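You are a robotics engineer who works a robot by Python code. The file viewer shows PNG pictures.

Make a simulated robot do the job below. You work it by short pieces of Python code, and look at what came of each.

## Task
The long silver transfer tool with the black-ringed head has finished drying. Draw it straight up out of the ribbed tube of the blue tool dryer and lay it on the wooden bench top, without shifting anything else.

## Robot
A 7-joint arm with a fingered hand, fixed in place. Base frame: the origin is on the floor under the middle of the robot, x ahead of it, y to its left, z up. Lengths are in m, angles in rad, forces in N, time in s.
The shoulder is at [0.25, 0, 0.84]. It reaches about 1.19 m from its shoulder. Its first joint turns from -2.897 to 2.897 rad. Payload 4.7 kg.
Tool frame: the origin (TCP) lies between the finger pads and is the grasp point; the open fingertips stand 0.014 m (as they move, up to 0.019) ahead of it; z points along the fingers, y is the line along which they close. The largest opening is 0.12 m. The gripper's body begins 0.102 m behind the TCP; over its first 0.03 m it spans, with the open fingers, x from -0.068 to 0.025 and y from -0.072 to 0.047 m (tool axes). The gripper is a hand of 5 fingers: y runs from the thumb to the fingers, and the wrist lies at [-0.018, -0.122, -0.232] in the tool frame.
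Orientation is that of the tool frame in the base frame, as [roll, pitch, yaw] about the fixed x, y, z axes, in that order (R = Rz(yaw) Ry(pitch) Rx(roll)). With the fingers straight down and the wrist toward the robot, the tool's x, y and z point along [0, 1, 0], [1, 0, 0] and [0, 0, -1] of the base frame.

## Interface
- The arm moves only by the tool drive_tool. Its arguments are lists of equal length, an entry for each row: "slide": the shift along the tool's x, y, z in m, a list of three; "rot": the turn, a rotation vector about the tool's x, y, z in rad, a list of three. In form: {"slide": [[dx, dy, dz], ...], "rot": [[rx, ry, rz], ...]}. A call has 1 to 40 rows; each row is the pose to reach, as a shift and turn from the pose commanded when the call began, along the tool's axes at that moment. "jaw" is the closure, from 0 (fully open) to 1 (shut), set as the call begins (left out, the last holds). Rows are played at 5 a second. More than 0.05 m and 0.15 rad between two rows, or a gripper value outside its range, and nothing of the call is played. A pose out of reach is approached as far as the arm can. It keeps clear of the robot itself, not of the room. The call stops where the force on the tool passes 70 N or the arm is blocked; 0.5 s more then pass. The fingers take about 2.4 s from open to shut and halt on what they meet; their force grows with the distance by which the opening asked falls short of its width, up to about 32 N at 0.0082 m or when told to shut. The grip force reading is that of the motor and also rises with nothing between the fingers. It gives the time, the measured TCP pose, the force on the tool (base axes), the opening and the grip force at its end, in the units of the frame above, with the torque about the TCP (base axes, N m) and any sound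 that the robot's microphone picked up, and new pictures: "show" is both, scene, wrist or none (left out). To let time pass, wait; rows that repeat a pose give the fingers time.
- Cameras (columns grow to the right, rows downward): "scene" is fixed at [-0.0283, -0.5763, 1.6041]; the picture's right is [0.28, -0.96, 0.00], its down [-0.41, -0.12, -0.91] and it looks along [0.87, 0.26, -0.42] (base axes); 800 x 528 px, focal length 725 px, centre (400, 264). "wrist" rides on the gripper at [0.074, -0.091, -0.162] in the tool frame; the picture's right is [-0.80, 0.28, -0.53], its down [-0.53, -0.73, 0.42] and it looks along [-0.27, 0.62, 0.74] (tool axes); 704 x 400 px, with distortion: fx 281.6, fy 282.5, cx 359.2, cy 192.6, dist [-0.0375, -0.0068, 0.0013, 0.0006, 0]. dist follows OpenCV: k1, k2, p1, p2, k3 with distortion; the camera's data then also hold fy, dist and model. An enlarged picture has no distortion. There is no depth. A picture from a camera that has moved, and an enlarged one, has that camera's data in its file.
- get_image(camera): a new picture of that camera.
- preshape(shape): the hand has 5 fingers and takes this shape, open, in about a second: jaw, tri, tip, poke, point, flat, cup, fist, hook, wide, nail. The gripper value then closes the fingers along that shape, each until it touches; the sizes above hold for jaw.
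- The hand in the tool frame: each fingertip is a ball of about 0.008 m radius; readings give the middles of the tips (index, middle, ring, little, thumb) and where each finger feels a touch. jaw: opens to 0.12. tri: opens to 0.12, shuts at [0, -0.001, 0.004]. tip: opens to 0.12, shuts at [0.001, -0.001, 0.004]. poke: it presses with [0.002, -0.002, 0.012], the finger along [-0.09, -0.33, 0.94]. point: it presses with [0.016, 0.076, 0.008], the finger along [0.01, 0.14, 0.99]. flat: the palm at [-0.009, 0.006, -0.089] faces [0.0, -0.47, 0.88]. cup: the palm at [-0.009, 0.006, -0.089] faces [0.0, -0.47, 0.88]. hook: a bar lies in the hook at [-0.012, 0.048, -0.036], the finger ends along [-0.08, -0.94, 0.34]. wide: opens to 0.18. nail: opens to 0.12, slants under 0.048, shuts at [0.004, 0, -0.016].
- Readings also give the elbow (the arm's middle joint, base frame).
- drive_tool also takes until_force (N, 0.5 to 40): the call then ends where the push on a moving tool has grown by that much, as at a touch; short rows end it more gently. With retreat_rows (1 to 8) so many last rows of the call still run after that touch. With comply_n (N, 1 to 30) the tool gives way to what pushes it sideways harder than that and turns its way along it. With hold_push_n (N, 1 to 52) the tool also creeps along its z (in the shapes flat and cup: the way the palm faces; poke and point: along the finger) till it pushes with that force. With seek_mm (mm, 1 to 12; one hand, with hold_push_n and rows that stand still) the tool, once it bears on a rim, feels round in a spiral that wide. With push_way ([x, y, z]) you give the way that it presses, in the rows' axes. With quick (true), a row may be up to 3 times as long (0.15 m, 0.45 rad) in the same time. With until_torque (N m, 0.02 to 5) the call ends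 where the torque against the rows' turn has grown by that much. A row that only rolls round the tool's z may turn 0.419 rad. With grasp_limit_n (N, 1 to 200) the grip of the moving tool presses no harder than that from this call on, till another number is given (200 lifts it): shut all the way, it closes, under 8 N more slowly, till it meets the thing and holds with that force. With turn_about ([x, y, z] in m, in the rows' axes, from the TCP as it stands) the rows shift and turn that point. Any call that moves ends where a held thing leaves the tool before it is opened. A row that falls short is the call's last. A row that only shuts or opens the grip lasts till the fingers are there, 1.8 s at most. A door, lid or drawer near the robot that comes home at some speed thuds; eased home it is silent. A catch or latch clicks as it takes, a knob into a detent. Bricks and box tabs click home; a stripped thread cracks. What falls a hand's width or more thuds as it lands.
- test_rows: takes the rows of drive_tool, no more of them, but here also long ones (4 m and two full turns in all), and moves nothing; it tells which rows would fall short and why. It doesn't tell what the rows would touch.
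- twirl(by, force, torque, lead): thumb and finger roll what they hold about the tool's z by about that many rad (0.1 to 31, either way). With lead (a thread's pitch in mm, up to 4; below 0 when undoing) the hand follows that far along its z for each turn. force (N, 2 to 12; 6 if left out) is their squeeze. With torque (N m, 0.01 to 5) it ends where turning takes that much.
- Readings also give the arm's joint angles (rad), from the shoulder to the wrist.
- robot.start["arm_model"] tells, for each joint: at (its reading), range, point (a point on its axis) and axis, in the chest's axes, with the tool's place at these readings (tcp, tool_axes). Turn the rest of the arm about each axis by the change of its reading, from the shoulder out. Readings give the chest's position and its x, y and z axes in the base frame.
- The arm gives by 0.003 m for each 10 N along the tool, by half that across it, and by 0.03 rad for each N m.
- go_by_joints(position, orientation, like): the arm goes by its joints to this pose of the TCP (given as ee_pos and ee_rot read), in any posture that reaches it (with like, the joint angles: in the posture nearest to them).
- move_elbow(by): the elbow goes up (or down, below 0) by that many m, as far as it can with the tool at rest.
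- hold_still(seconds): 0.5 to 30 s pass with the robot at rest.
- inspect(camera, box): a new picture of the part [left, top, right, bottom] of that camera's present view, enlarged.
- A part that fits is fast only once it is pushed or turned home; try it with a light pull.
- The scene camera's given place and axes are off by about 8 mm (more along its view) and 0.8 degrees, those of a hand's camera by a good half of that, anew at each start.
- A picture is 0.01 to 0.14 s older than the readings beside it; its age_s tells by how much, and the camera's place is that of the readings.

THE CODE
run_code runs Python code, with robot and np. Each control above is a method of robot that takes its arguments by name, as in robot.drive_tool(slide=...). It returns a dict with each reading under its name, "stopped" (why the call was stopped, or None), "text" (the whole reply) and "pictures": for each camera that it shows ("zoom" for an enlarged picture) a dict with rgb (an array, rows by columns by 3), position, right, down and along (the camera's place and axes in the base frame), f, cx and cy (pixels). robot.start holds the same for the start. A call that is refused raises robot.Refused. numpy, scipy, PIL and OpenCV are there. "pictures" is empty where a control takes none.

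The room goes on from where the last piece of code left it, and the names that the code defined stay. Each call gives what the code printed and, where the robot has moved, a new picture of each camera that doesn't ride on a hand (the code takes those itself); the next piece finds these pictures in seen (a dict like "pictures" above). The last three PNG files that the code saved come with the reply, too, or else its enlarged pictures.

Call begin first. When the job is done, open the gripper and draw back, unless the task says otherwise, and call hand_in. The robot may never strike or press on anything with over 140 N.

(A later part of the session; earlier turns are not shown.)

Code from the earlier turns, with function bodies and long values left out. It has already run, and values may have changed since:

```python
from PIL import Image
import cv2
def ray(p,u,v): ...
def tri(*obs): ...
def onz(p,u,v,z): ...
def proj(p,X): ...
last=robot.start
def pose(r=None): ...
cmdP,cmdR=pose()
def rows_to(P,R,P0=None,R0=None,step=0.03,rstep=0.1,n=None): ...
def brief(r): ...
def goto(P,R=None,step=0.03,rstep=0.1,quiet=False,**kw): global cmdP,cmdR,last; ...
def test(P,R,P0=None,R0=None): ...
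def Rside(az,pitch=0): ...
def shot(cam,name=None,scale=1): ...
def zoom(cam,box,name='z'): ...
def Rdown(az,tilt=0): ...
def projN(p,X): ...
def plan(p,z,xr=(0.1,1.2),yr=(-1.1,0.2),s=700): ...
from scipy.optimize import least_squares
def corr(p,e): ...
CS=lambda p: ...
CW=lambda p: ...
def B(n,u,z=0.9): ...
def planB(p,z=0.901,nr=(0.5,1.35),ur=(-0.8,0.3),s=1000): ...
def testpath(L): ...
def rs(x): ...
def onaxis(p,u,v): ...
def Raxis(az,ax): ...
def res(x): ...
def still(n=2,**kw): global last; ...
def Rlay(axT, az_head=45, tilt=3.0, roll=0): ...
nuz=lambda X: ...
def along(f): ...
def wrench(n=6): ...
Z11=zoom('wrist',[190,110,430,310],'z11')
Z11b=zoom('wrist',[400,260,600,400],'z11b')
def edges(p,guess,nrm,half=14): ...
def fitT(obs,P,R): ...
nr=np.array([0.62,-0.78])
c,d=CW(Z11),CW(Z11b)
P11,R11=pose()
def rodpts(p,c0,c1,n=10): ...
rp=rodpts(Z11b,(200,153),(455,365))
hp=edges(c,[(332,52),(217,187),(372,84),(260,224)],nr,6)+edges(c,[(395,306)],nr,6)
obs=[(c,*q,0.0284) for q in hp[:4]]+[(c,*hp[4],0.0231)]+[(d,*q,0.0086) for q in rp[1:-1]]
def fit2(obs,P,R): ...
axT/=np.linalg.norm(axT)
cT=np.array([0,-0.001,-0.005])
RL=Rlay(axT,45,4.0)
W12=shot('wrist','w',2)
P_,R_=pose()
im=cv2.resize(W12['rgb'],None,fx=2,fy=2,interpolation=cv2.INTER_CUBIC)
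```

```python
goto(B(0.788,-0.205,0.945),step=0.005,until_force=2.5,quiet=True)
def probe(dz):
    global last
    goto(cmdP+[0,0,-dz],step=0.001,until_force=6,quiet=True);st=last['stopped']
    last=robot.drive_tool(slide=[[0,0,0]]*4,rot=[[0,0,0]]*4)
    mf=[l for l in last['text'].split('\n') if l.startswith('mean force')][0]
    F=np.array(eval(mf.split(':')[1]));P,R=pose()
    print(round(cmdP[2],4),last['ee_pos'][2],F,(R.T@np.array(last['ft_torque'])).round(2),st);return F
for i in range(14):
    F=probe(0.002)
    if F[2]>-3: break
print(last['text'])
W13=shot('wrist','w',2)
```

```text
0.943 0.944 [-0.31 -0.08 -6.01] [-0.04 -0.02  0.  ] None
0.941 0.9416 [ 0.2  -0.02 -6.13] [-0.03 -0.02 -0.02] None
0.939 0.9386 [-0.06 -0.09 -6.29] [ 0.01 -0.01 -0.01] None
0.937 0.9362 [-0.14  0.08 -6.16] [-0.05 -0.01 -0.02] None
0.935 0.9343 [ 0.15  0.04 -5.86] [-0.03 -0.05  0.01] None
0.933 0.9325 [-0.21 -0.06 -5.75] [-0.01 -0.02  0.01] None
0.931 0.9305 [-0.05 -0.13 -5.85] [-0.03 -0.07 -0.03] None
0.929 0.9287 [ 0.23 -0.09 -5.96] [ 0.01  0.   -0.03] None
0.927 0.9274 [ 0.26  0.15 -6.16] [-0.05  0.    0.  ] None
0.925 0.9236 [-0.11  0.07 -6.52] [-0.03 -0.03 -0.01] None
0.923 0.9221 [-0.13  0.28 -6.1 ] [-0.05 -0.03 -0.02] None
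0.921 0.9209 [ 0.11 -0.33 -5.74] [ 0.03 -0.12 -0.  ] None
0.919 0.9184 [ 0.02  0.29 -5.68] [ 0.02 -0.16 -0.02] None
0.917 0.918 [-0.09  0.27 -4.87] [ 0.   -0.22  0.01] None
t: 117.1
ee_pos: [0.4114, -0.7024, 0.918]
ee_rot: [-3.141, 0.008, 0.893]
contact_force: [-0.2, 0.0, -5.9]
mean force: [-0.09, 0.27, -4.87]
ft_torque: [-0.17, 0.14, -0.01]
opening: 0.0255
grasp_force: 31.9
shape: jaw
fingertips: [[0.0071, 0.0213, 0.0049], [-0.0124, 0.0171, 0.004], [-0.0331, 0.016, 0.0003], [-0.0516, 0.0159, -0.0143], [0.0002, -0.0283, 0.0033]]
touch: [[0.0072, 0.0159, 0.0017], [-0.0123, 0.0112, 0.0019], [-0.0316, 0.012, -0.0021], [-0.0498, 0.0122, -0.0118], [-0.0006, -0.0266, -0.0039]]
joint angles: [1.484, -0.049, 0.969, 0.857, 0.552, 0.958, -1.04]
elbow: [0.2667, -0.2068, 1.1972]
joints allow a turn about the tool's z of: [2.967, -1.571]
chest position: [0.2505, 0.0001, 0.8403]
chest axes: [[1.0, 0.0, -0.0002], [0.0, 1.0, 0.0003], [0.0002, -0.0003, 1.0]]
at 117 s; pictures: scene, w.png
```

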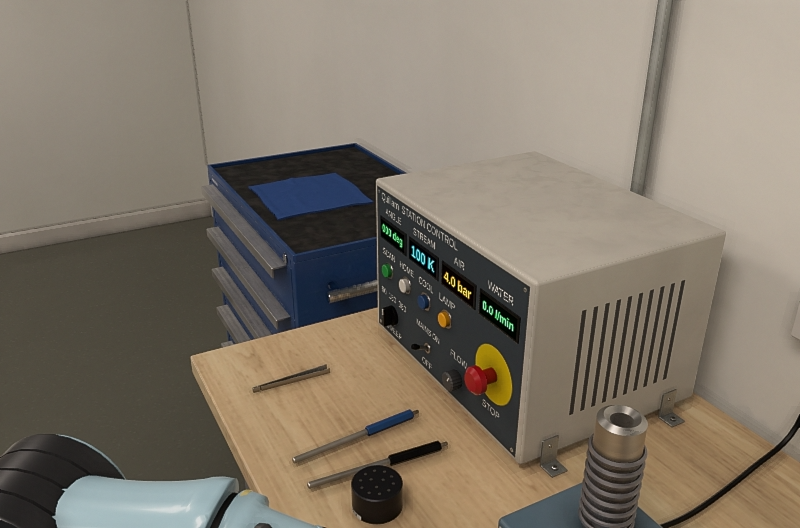

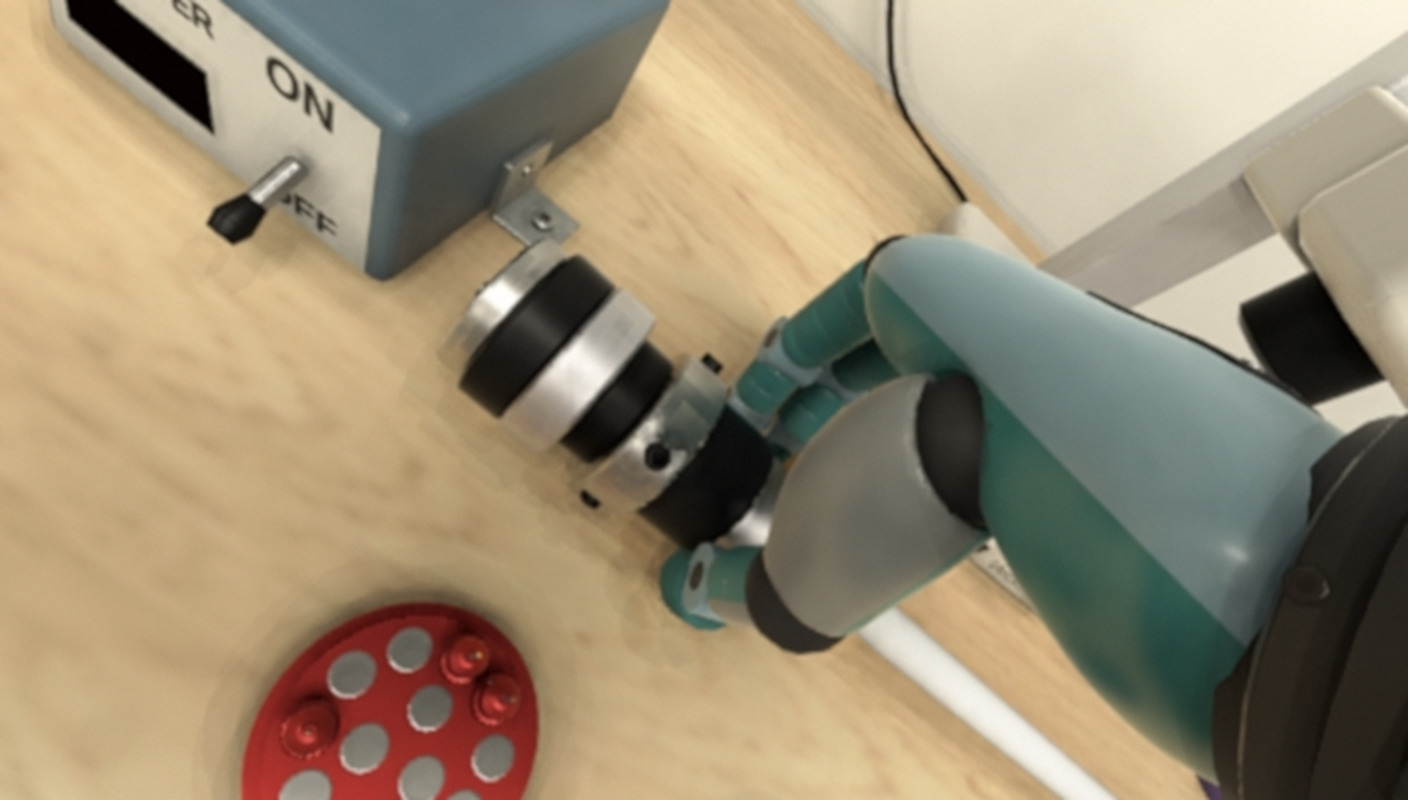

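```python
for i in range(10):
    F=probe(0.001)
    if F[2]>-0.7: break
print(last['text'])
W13=shot('wrist','w',2)
```

```text
0.916 0.9183 [-0.6  -1.11 -2.94] [ 0.01 -0.25 -0.01] None
0.915 0.9159 [ 0.7  -0.05 -1.44] [ 0.01 -0.25 -0.02] None
0.914 0.9156 [ 0.31  0.06 -5.05] [-0.   -0.16 -0.04] None
0.913 0.9152 [ 0.29  0.3  -3.51] [ 0.04 -0.12  0.03] None
0.912 0.9133 [ 0.33 -0.07 -1.04] [ 0.02 -0.2   0.  ] None
0.911 0.9132 [0.06 0.44 2.45] [-0.02 -0.17 -0.04] None
t: 126.5
ee_pos: [0.4102, -0.7007, 0.9132]
ee_rot: [-3.14, 0.009, 0.896]
contact_force: [0.1, -0.3, 2.2]
mean force: [0.06, 0.44, 2.45]
ft_torque: [-0.14, 0.09, 0.04]
opening: 0.0251
grasp_force: 32.2
shape: jaw
fingertips: [[0.006, 0.0193, 0.0032], [-0.0132, 0.0152, 0.0041], [-0.0314, 0.0155, -0.0008], [-0.0516, 0.0159, -0.0143], [-0.0015, -0.0275, 0.0026]]
touch: [[0.0081, 0.0156, 0.0032], [-0.0127, 0.0096, 0.0017], [-0.0316, 0.0096, -0.0026], [-0.0496, 0.0114, -0.0132], [-0.0002, -0.0248, -0.0049]]
joint angles: [1.484, -0.049, 0.972, 0.86, 0.555, 0.953, -1.045]
elbow: [0.2666, -0.2069, 1.1991]
joints allow a turn about the tool's z of: [3.142, -1.571]
chest position: [0.2504, 0.0003, 0.8403]
chest axes: [[1.0, 0.0, 0.0], [0.0, 1.0, 0.0001], [0.0, -0.0001, 1.0]]
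at 127 s; pictures: scene, w.png
```

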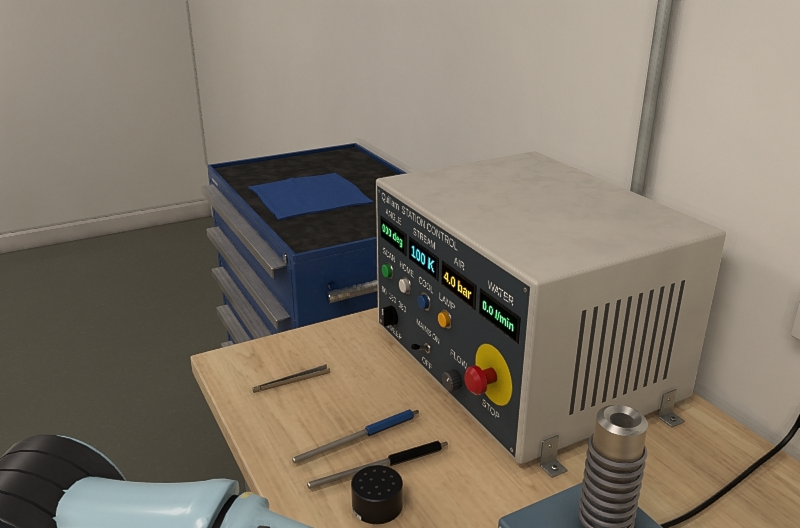

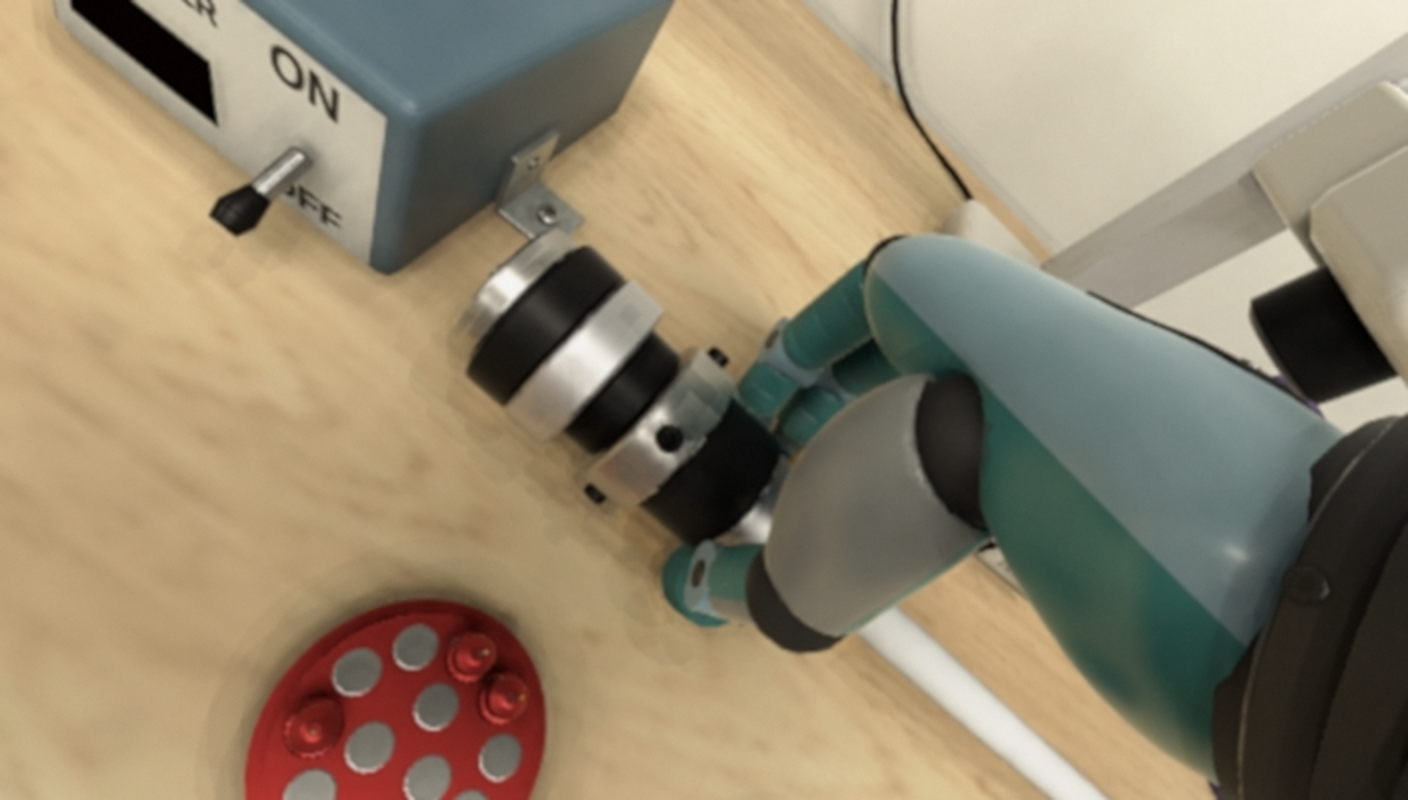

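```python
still(5,jaw=1.0,grasp_limit_n=6)
still(5,jaw=0.66)
goto(cmdP+[0,0,0.002],step=0.001,quiet=True)
still(8,jaw=0.57)
print(last['fingertips'])
Wa=shot('wrist','a',2)
r=robot.hold_still(seconds=3);print(r['text'])
Wb=shot('wrist','b',2)
```

```text
{'t': 127.9, 'stopped': None, 'ee_pos': [0.4101, -0.7009, 0.9138], 'ee_rot': [-3.141, 0.003, 0.893], 'contact_force': [-0.5, 0.2, 3.0], 'ft_torque': [0.02, 0.04, 0.02], 'opening': 0.0267, 'grasp_force': 6.0, 'joint angles': [1.485, -0.049, 0.972, 0.859, 0.557, 0.956, -1.044], 'elbow': [0.2646, -0.2101, 1.1988]}
    mean force: [-0.13, -0.46, 3.03] | touch: [[0.0101, 0.0193, 0.0071], [-0.0128, 0.0101, 0.0013], [-0.0311, 0.0098, -0.0028], [-0.0504, 0.0113, -0.0137], [-0.0002, -0.0268, -0.0003]] | joint angles: [1.485, -0.049, 0.972, 0.859, 0.557, 0.956, -1.044] | elbow: [0.2646, -0.2101, 1.1988] | joints allow a turn about the tool's z of: [3.142, -1.571]
{'t': 131.5, 'stopped': None, 'ee_pos': [0.4113, -0.7011, 0.9146], 'ee_rot': [-3.141, 0.001, 0.892], 'contact_force': [-0.5, -0.3, -0.2], 'ft_torque': [-0.01, 0.02, -0.02], 'opening': 0.0401, 'grasp_force': 0.1, 'joint angles': [1.485, -0.045, 0.97, 0.859, 0.559, 0.958, -1.042], 'elbow': [0.2646, -0.2101, 1.1988]}
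    mean force: [0.0, 0.01, -0.51] | touch: [-, -, -, -, [0.0045, -0.0344, 0.0148]] | joint angles: [1.485, -0.045, 0.97, 0.859, 0.559, 0.958, -1.042] | elbow: [0.2646, -0.2101, 1.1988] | joints allow a turn about the tool's z of: [2.967, -1.571]
{'t': 134.6, 'stopped': None, 'ee_pos': [0.4115, -0.7008, 0.9141], 'ee_rot': [3.141, 0.002, 0.894], 'contact_force': [0.5, -0.4, 2.6], 'ft_torque': [0.04, 0.0, 0.01], 'opening': 0.0516, 'grasp_force': 0.0, 'joint angles': [1.485, -0.047, 0.97, 0.86, 0.56, 0.956, -1.044], 'elbow': [0.2646, -0.2101, 1.1988]}
    mean force: [0.03, -0.33, 2.46] | touch: [[0.0118, 0.0352, 0.0137], -, -, -, [0.0041, -0.0399, 0.0137]] | joint angles: [1.485, -0.047, 0.97, 0.86, 0.56, 0.956, -1.044] | elbow: [0.2646, -0.2101, 1.1988] | joints allow a turn about the tool's z of: [2.967, -1.571]
[[0.0064, 0.0335, 0.0051], [-0.0129, 0.034, 0.0052], [-0.0315, 0.034, -0.0007], [-0.0512, 0.0372, -0.0142], [0.0, -0.0362, 0.0037]]
t: 137.6
ee_pos: [0.4114, -0.7011, 0.9134]
ee_rot: [3.141, 0.008, 0.892]
contact_force: [0.8, 0.5, 2.1]
mean force: [0.22, 0.01, 2.8]
ft_torque: [0.01, -0.07, -0.01]
opening: 0.0527
grasp_force: 0.0
shape: jaw
fingertips: [[0.0068, 0.0336, 0.0039], [-0.0149, 0.0341, 0.0043], [-0.0326, 0.0353, -0.0001], [-0.0512, 0.0372, -0.0142], [-0.0003, -0.0359, 0.0031]]
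touch: [[0.0121, 0.0369, 0.0139], -, -, -, -]
joint angles: [1.484, -0.049, 0.972, 0.862, 0.557, 0.951, -1.044]
elbow: [0.2691, -0.2078, 1.198]
chest position: [0.2505, 0.0002, 0.8403]
chest axes: [[1.0, 0.0, -0.0001], [0.0, 1.0, 0.0001], [0.0001, -0.0001, 1.0]]
at 138 s; pictures: scene, a.png, b.png
```

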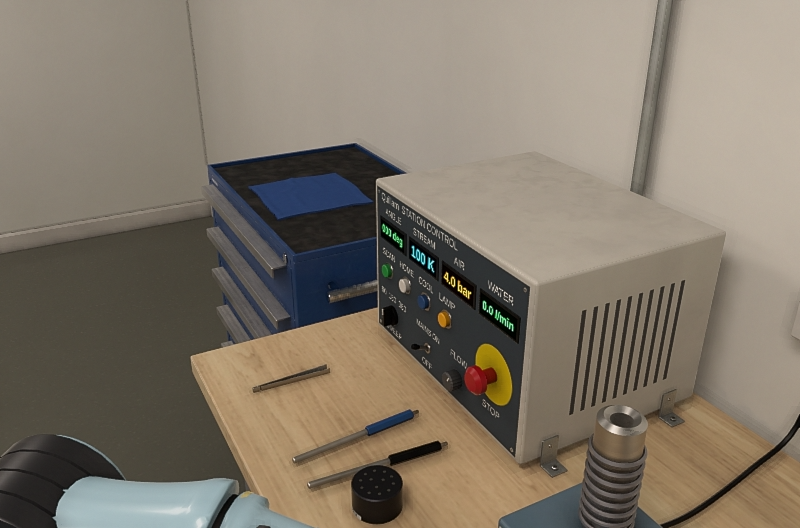

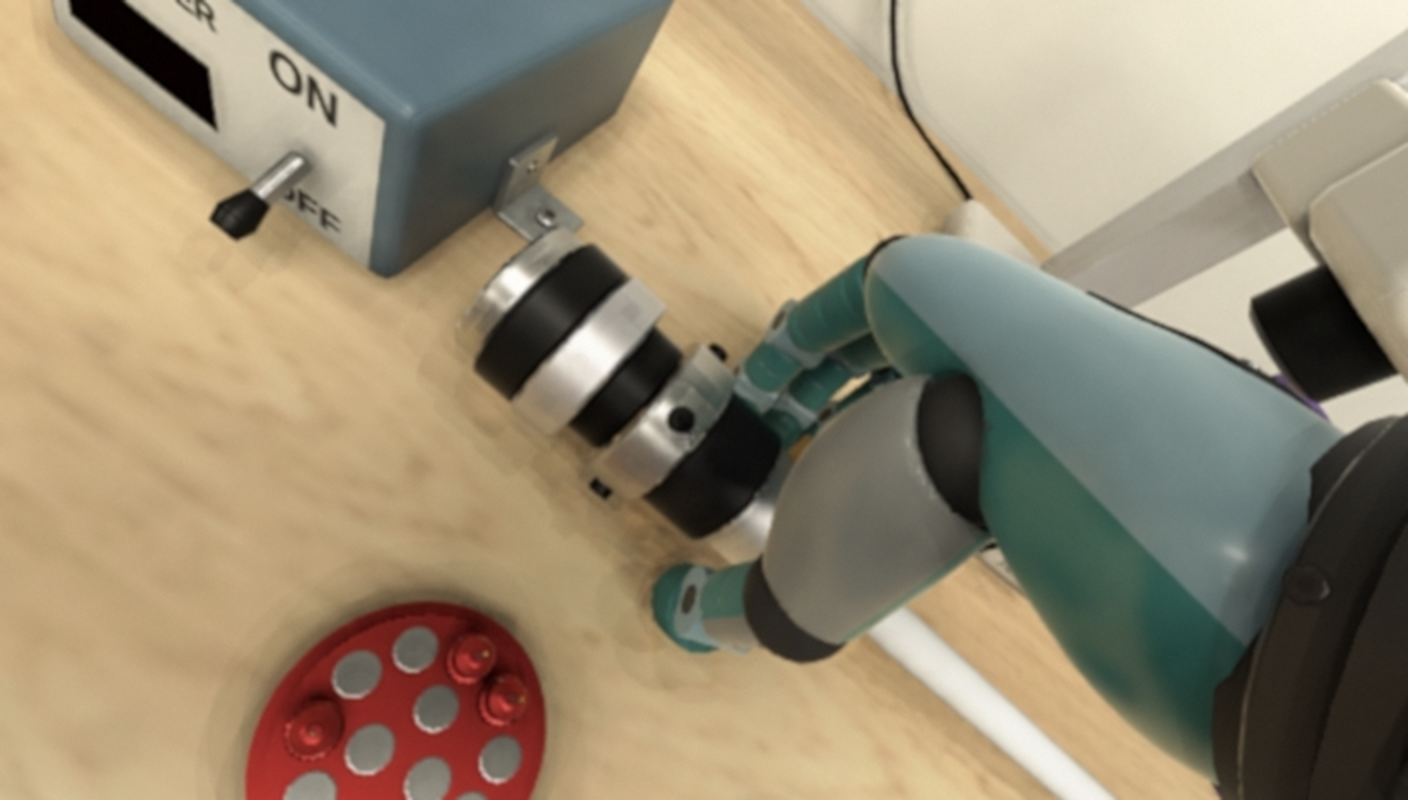

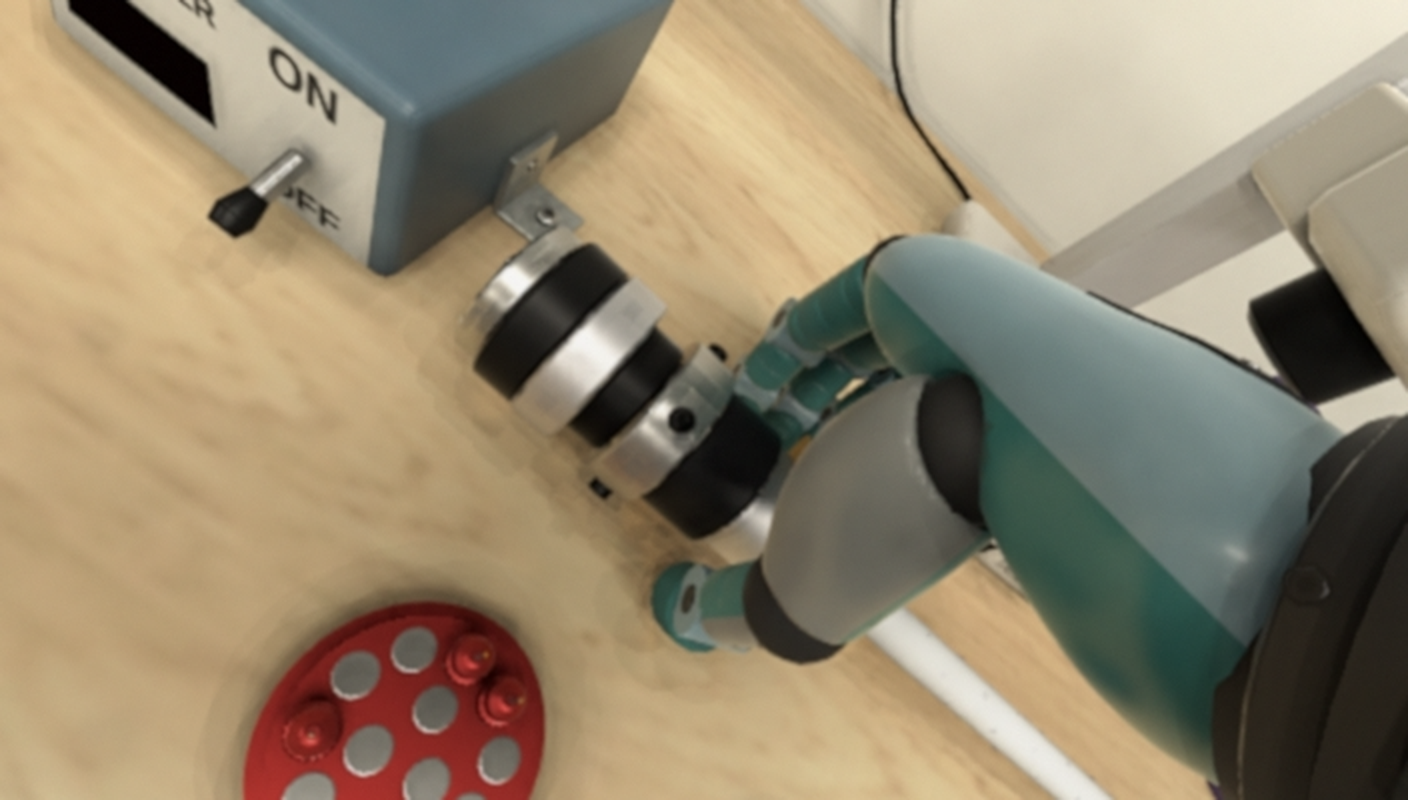

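```python
goto(cmdP+[0,0,0.007],step=0.002,quiet=True)
still(5,jaw=0.45)
goto(cmdP+[0,0,0.06],step=0.005,until_force=3)
Wa=shot('wrist','a',2)
if not last['stopped']:
    goto(B(0.72,-0.20,1.12),step=0.015,until_force=4)
    still(3,jaw=0.0)
    Wb=shot('wrist','b',2)
```

```text
{'t': 140.4, 'stopped': None, 'ee_pos': [0.4111, -0.701, 0.9194], 'ee_rot': [-3.141, 0.008, 0.892], 'contact_force': [0.4, -0.3, -0.5], 'ft_torque': [-0.01, -0.01, -0.01], 'opening': 0.0646, 'grasp_force': 0.0, 'joint angles': [1.484, -0.051, 0.965, 0.862, 0.55, 0.96, -1.037], 'elbow': [0.2673, -0.2068, 1.1998]}
    mean force: [0.11, 0.0, -0.14] | joint angles: [1.484, -0.051, 0.965, 0.862, 0.55, 0.96, -1.037] | elbow: [0.2673, -0.2068, 1.1998] | joints allow a turn about the tool's z of: [2.967, -1.571]
{'t': 143.6, 'stopped': None, 'ee_pos': [0.4113, -0.7024, 0.9782], 'ee_rot': [-3.141, 0.008, 0.892], 'contact_force': [-0.6, 0.0, 0.3], 'ft_torque': [0.02, 0.01, 0.02], 'opening': 0.0646, 'grasp_force': 0.0, 'joint angles': [1.482, -0.023, 0.874, 0.819, 0.515, 1.051, -0.972], 'elbow': [0.2689, -0.204, 1.213]}
    joint angles: [1.482, -0.023, 0.874, 0.819, 0.515, 1.051, -0.972] | elbow: [0.2689, -0.204, 1.213] | joints allow a turn about the tool's z of: [2.793, -1.396]
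{'t': 150.3, 'stopped': None, 'ee_pos': [0.3666, -0.6527, 1.1181], 'ee_rot': [-3.141, 0.009, 0.892], 'contact_force': [-0.4, -0.5, 0.1], 'ft_torque': [-0.03, 0.0, 0.0], 'opening': 0.0646, 'grasp_force': 0.1, 'joint angles': [1.552, -0.066, 0.716, 0.785, 0.494, 1.286, -0.916], 'elbow': [0.2547, -0.1659, 1.2524]}
    joint angles: [1.552, -0.066, 0.716, 0.785, 0.494, 1.286, -0.916] | elbow: [0.2547, -0.1659, 1.2524] | joints allow a turn about the tool's z of: [2.618, -1.047]
{'t': 155.9, 'stopped': None, 'ee_pos': [0.3665, -0.6527, 1.1183], 'ee_rot': [-3.141, 0.009, 0.892], 'contact_force': [-0.4, 0.2, 0.6], 'ft_torque': [0.01, 0.03, -0.02], 'opening': 0.1137, 'grasp_force': 0.1, 'joint angles': [1.552, -0.066, 0.716, 0.785, 0.494, 1.288, -0.916], 'elbow': [0.2547, -0.1659, 1.2524]}
    mean force: [0.0, -0.09, 0.09] | joint angles: [1.552, -0.066, 0.716, 0.785, 0.494, 1.288, -0.916] | elbow: [0.2547, -0.1659, 1.2524] | joints allow a turn about the tool's z of: [2.618, -1.047]
at 156 s; pictures: scene, a.png, b.png
```

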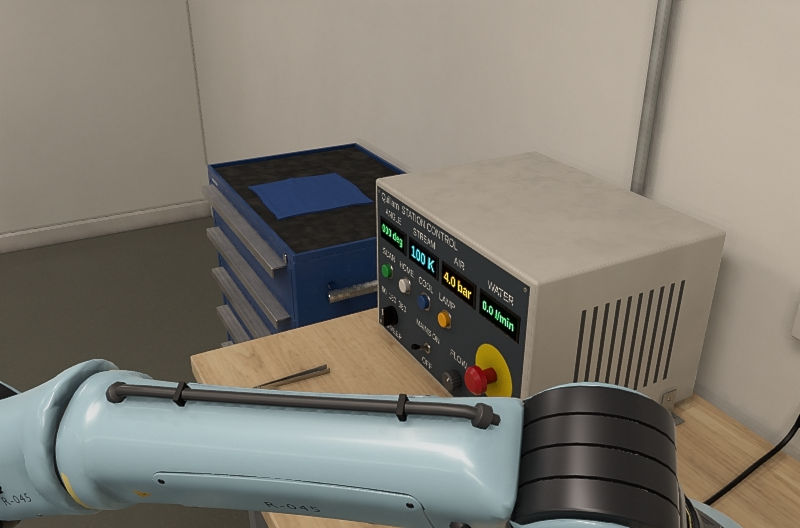

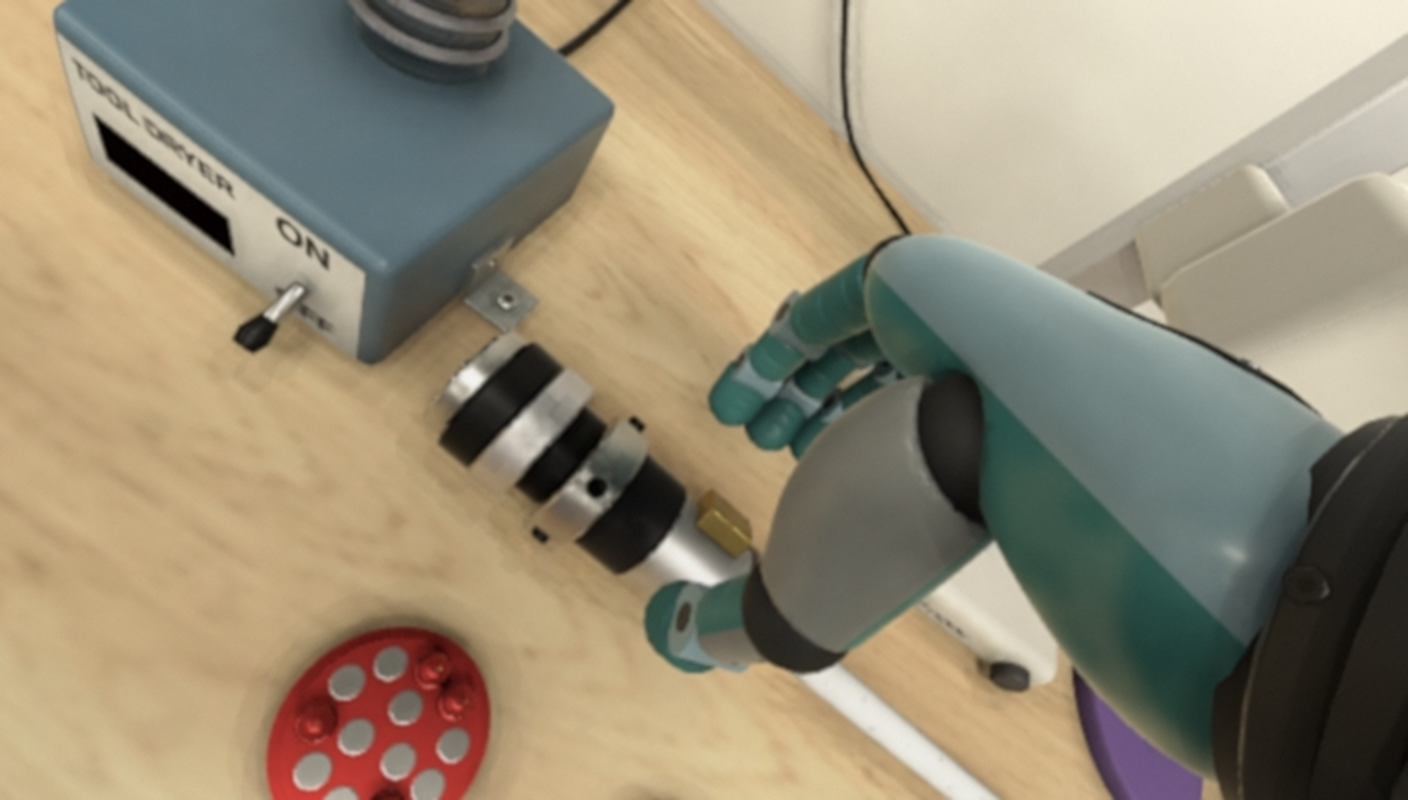

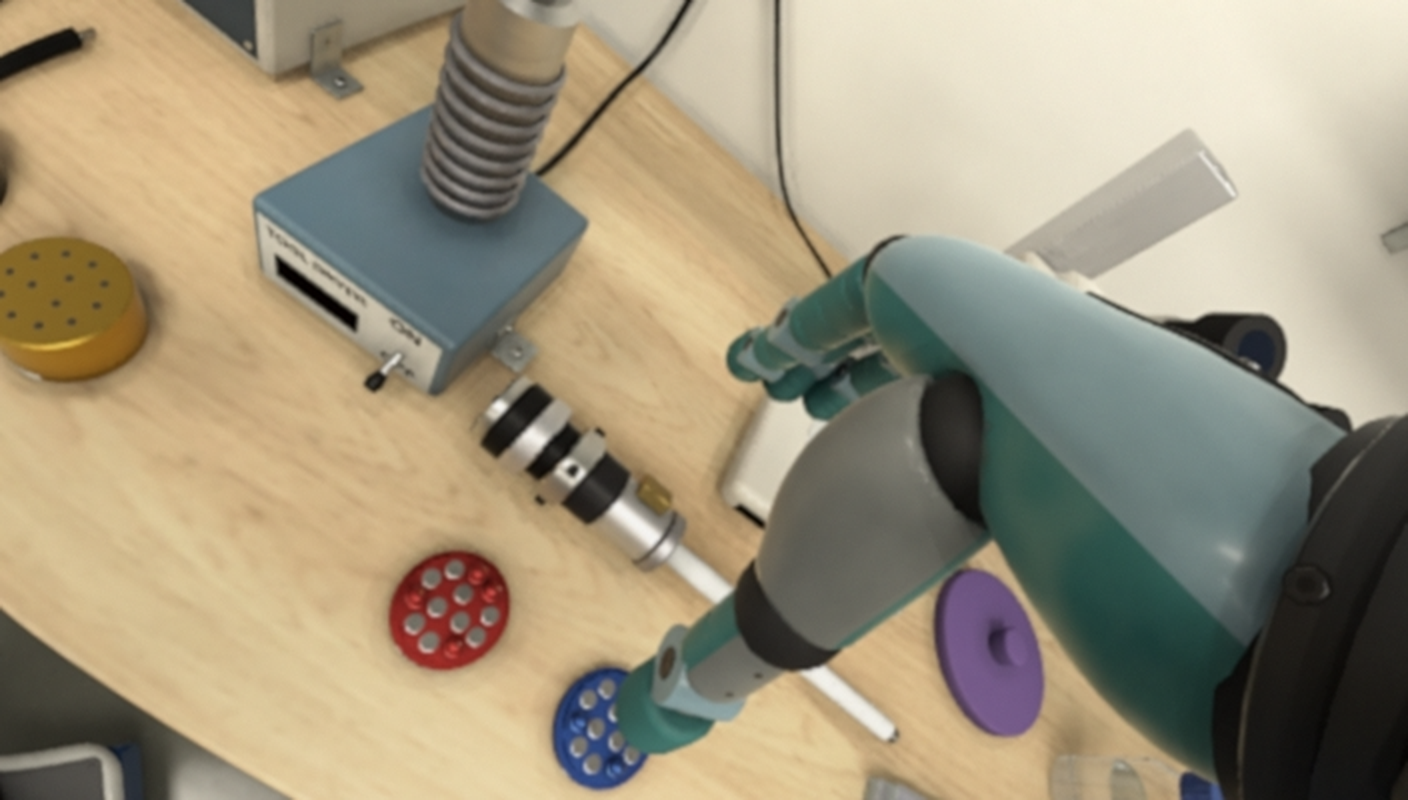

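```python
goto(B(0.63,-0.13,1.30),step=0.025,quiet=True)
goto([0.36,-0.45,1.33],Rdown(-130),step=0.025,rstep=0.08)
Wc=shot('wrist','a',1.5)
robot.hold_still(seconds=6)
Wd=shot('wrist','b',1.5)
Image.fromarray(planB(CW(Wd))).save('c.png')
```

```text
{'t': 166.0, 'stopped': None, 'ee_pos': [0.3582, -0.4484, 1.3329], 'ee_rot': [-3.137, 0.001, -0.698], 'contact_force': [-0.5, 0.2, 1.2], 'ft_torque': [0.0, 0.01, 0.0], 'opening': 0.1137, 'grasp_force': 0.0, 'joint angles': [1.107, -0.262, 0.518, 0.759, -0.599, 1.792, 0.927], 'elbow': [0.2661, -0.0363, 1.3001]}
    joint angles: [1.107, -0.262, 0.518, 0.759, -0.599, 1.792, 0.927] | elbow: [0.2661, -0.0363, 1.3001] | joints allow a turn about the tool's z of: [0.349, -2.269]
at 174 s; pictures: scene, a.png, b.png, c.png
```

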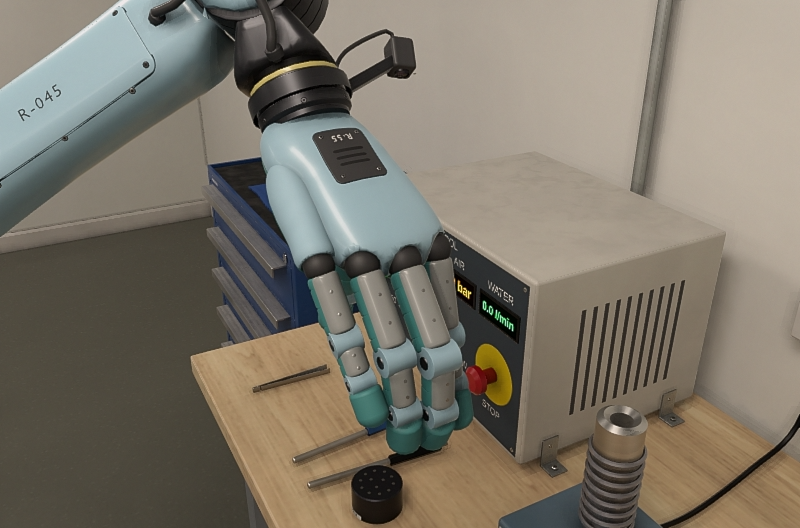

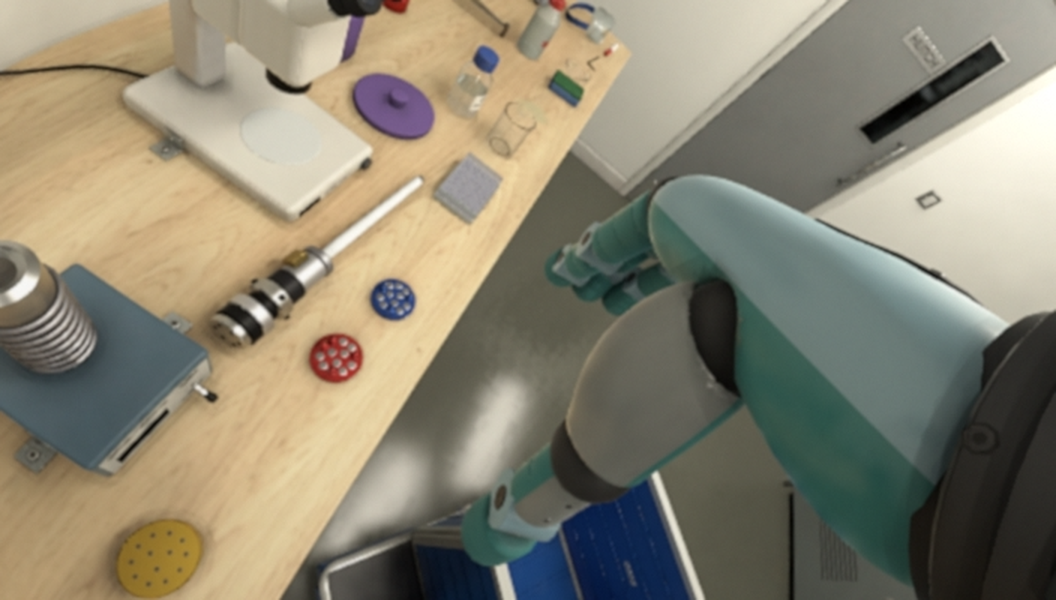

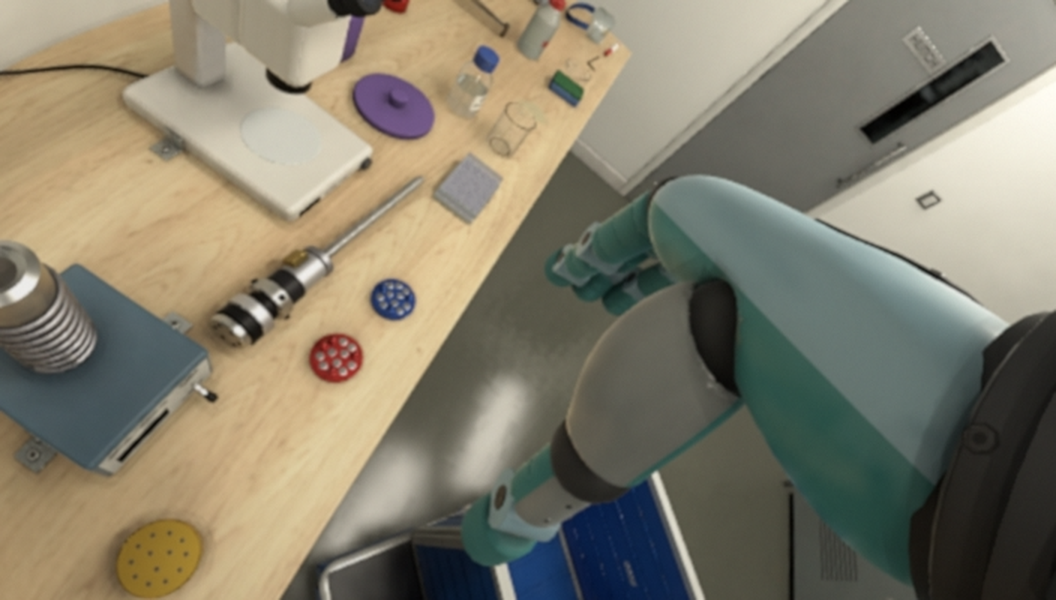

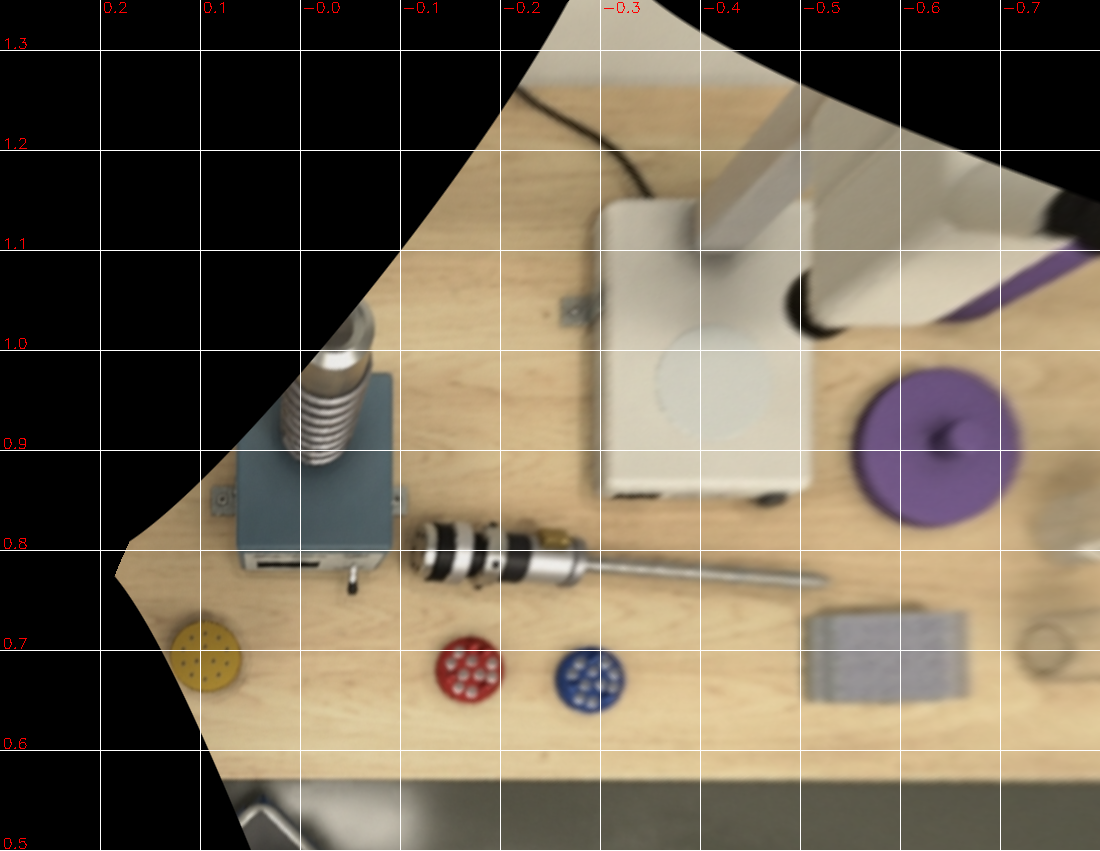

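```python
Ze=zoom('wrist',[125,100,325,260],'a')
Zf=zoom('wrist',[215,100,305,175],'b')
```

```text
at 176 s; pictures: a.png, b.png
```

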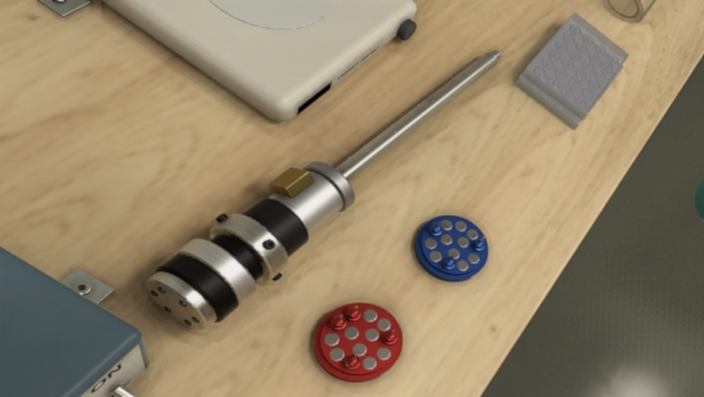

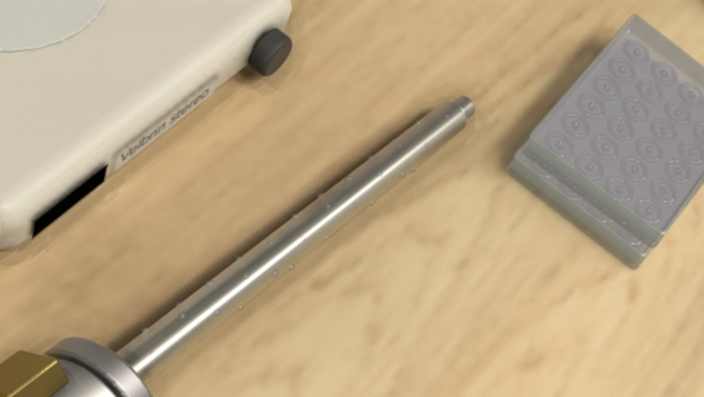

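Request:
hand_in()

```text
Handed in.
```

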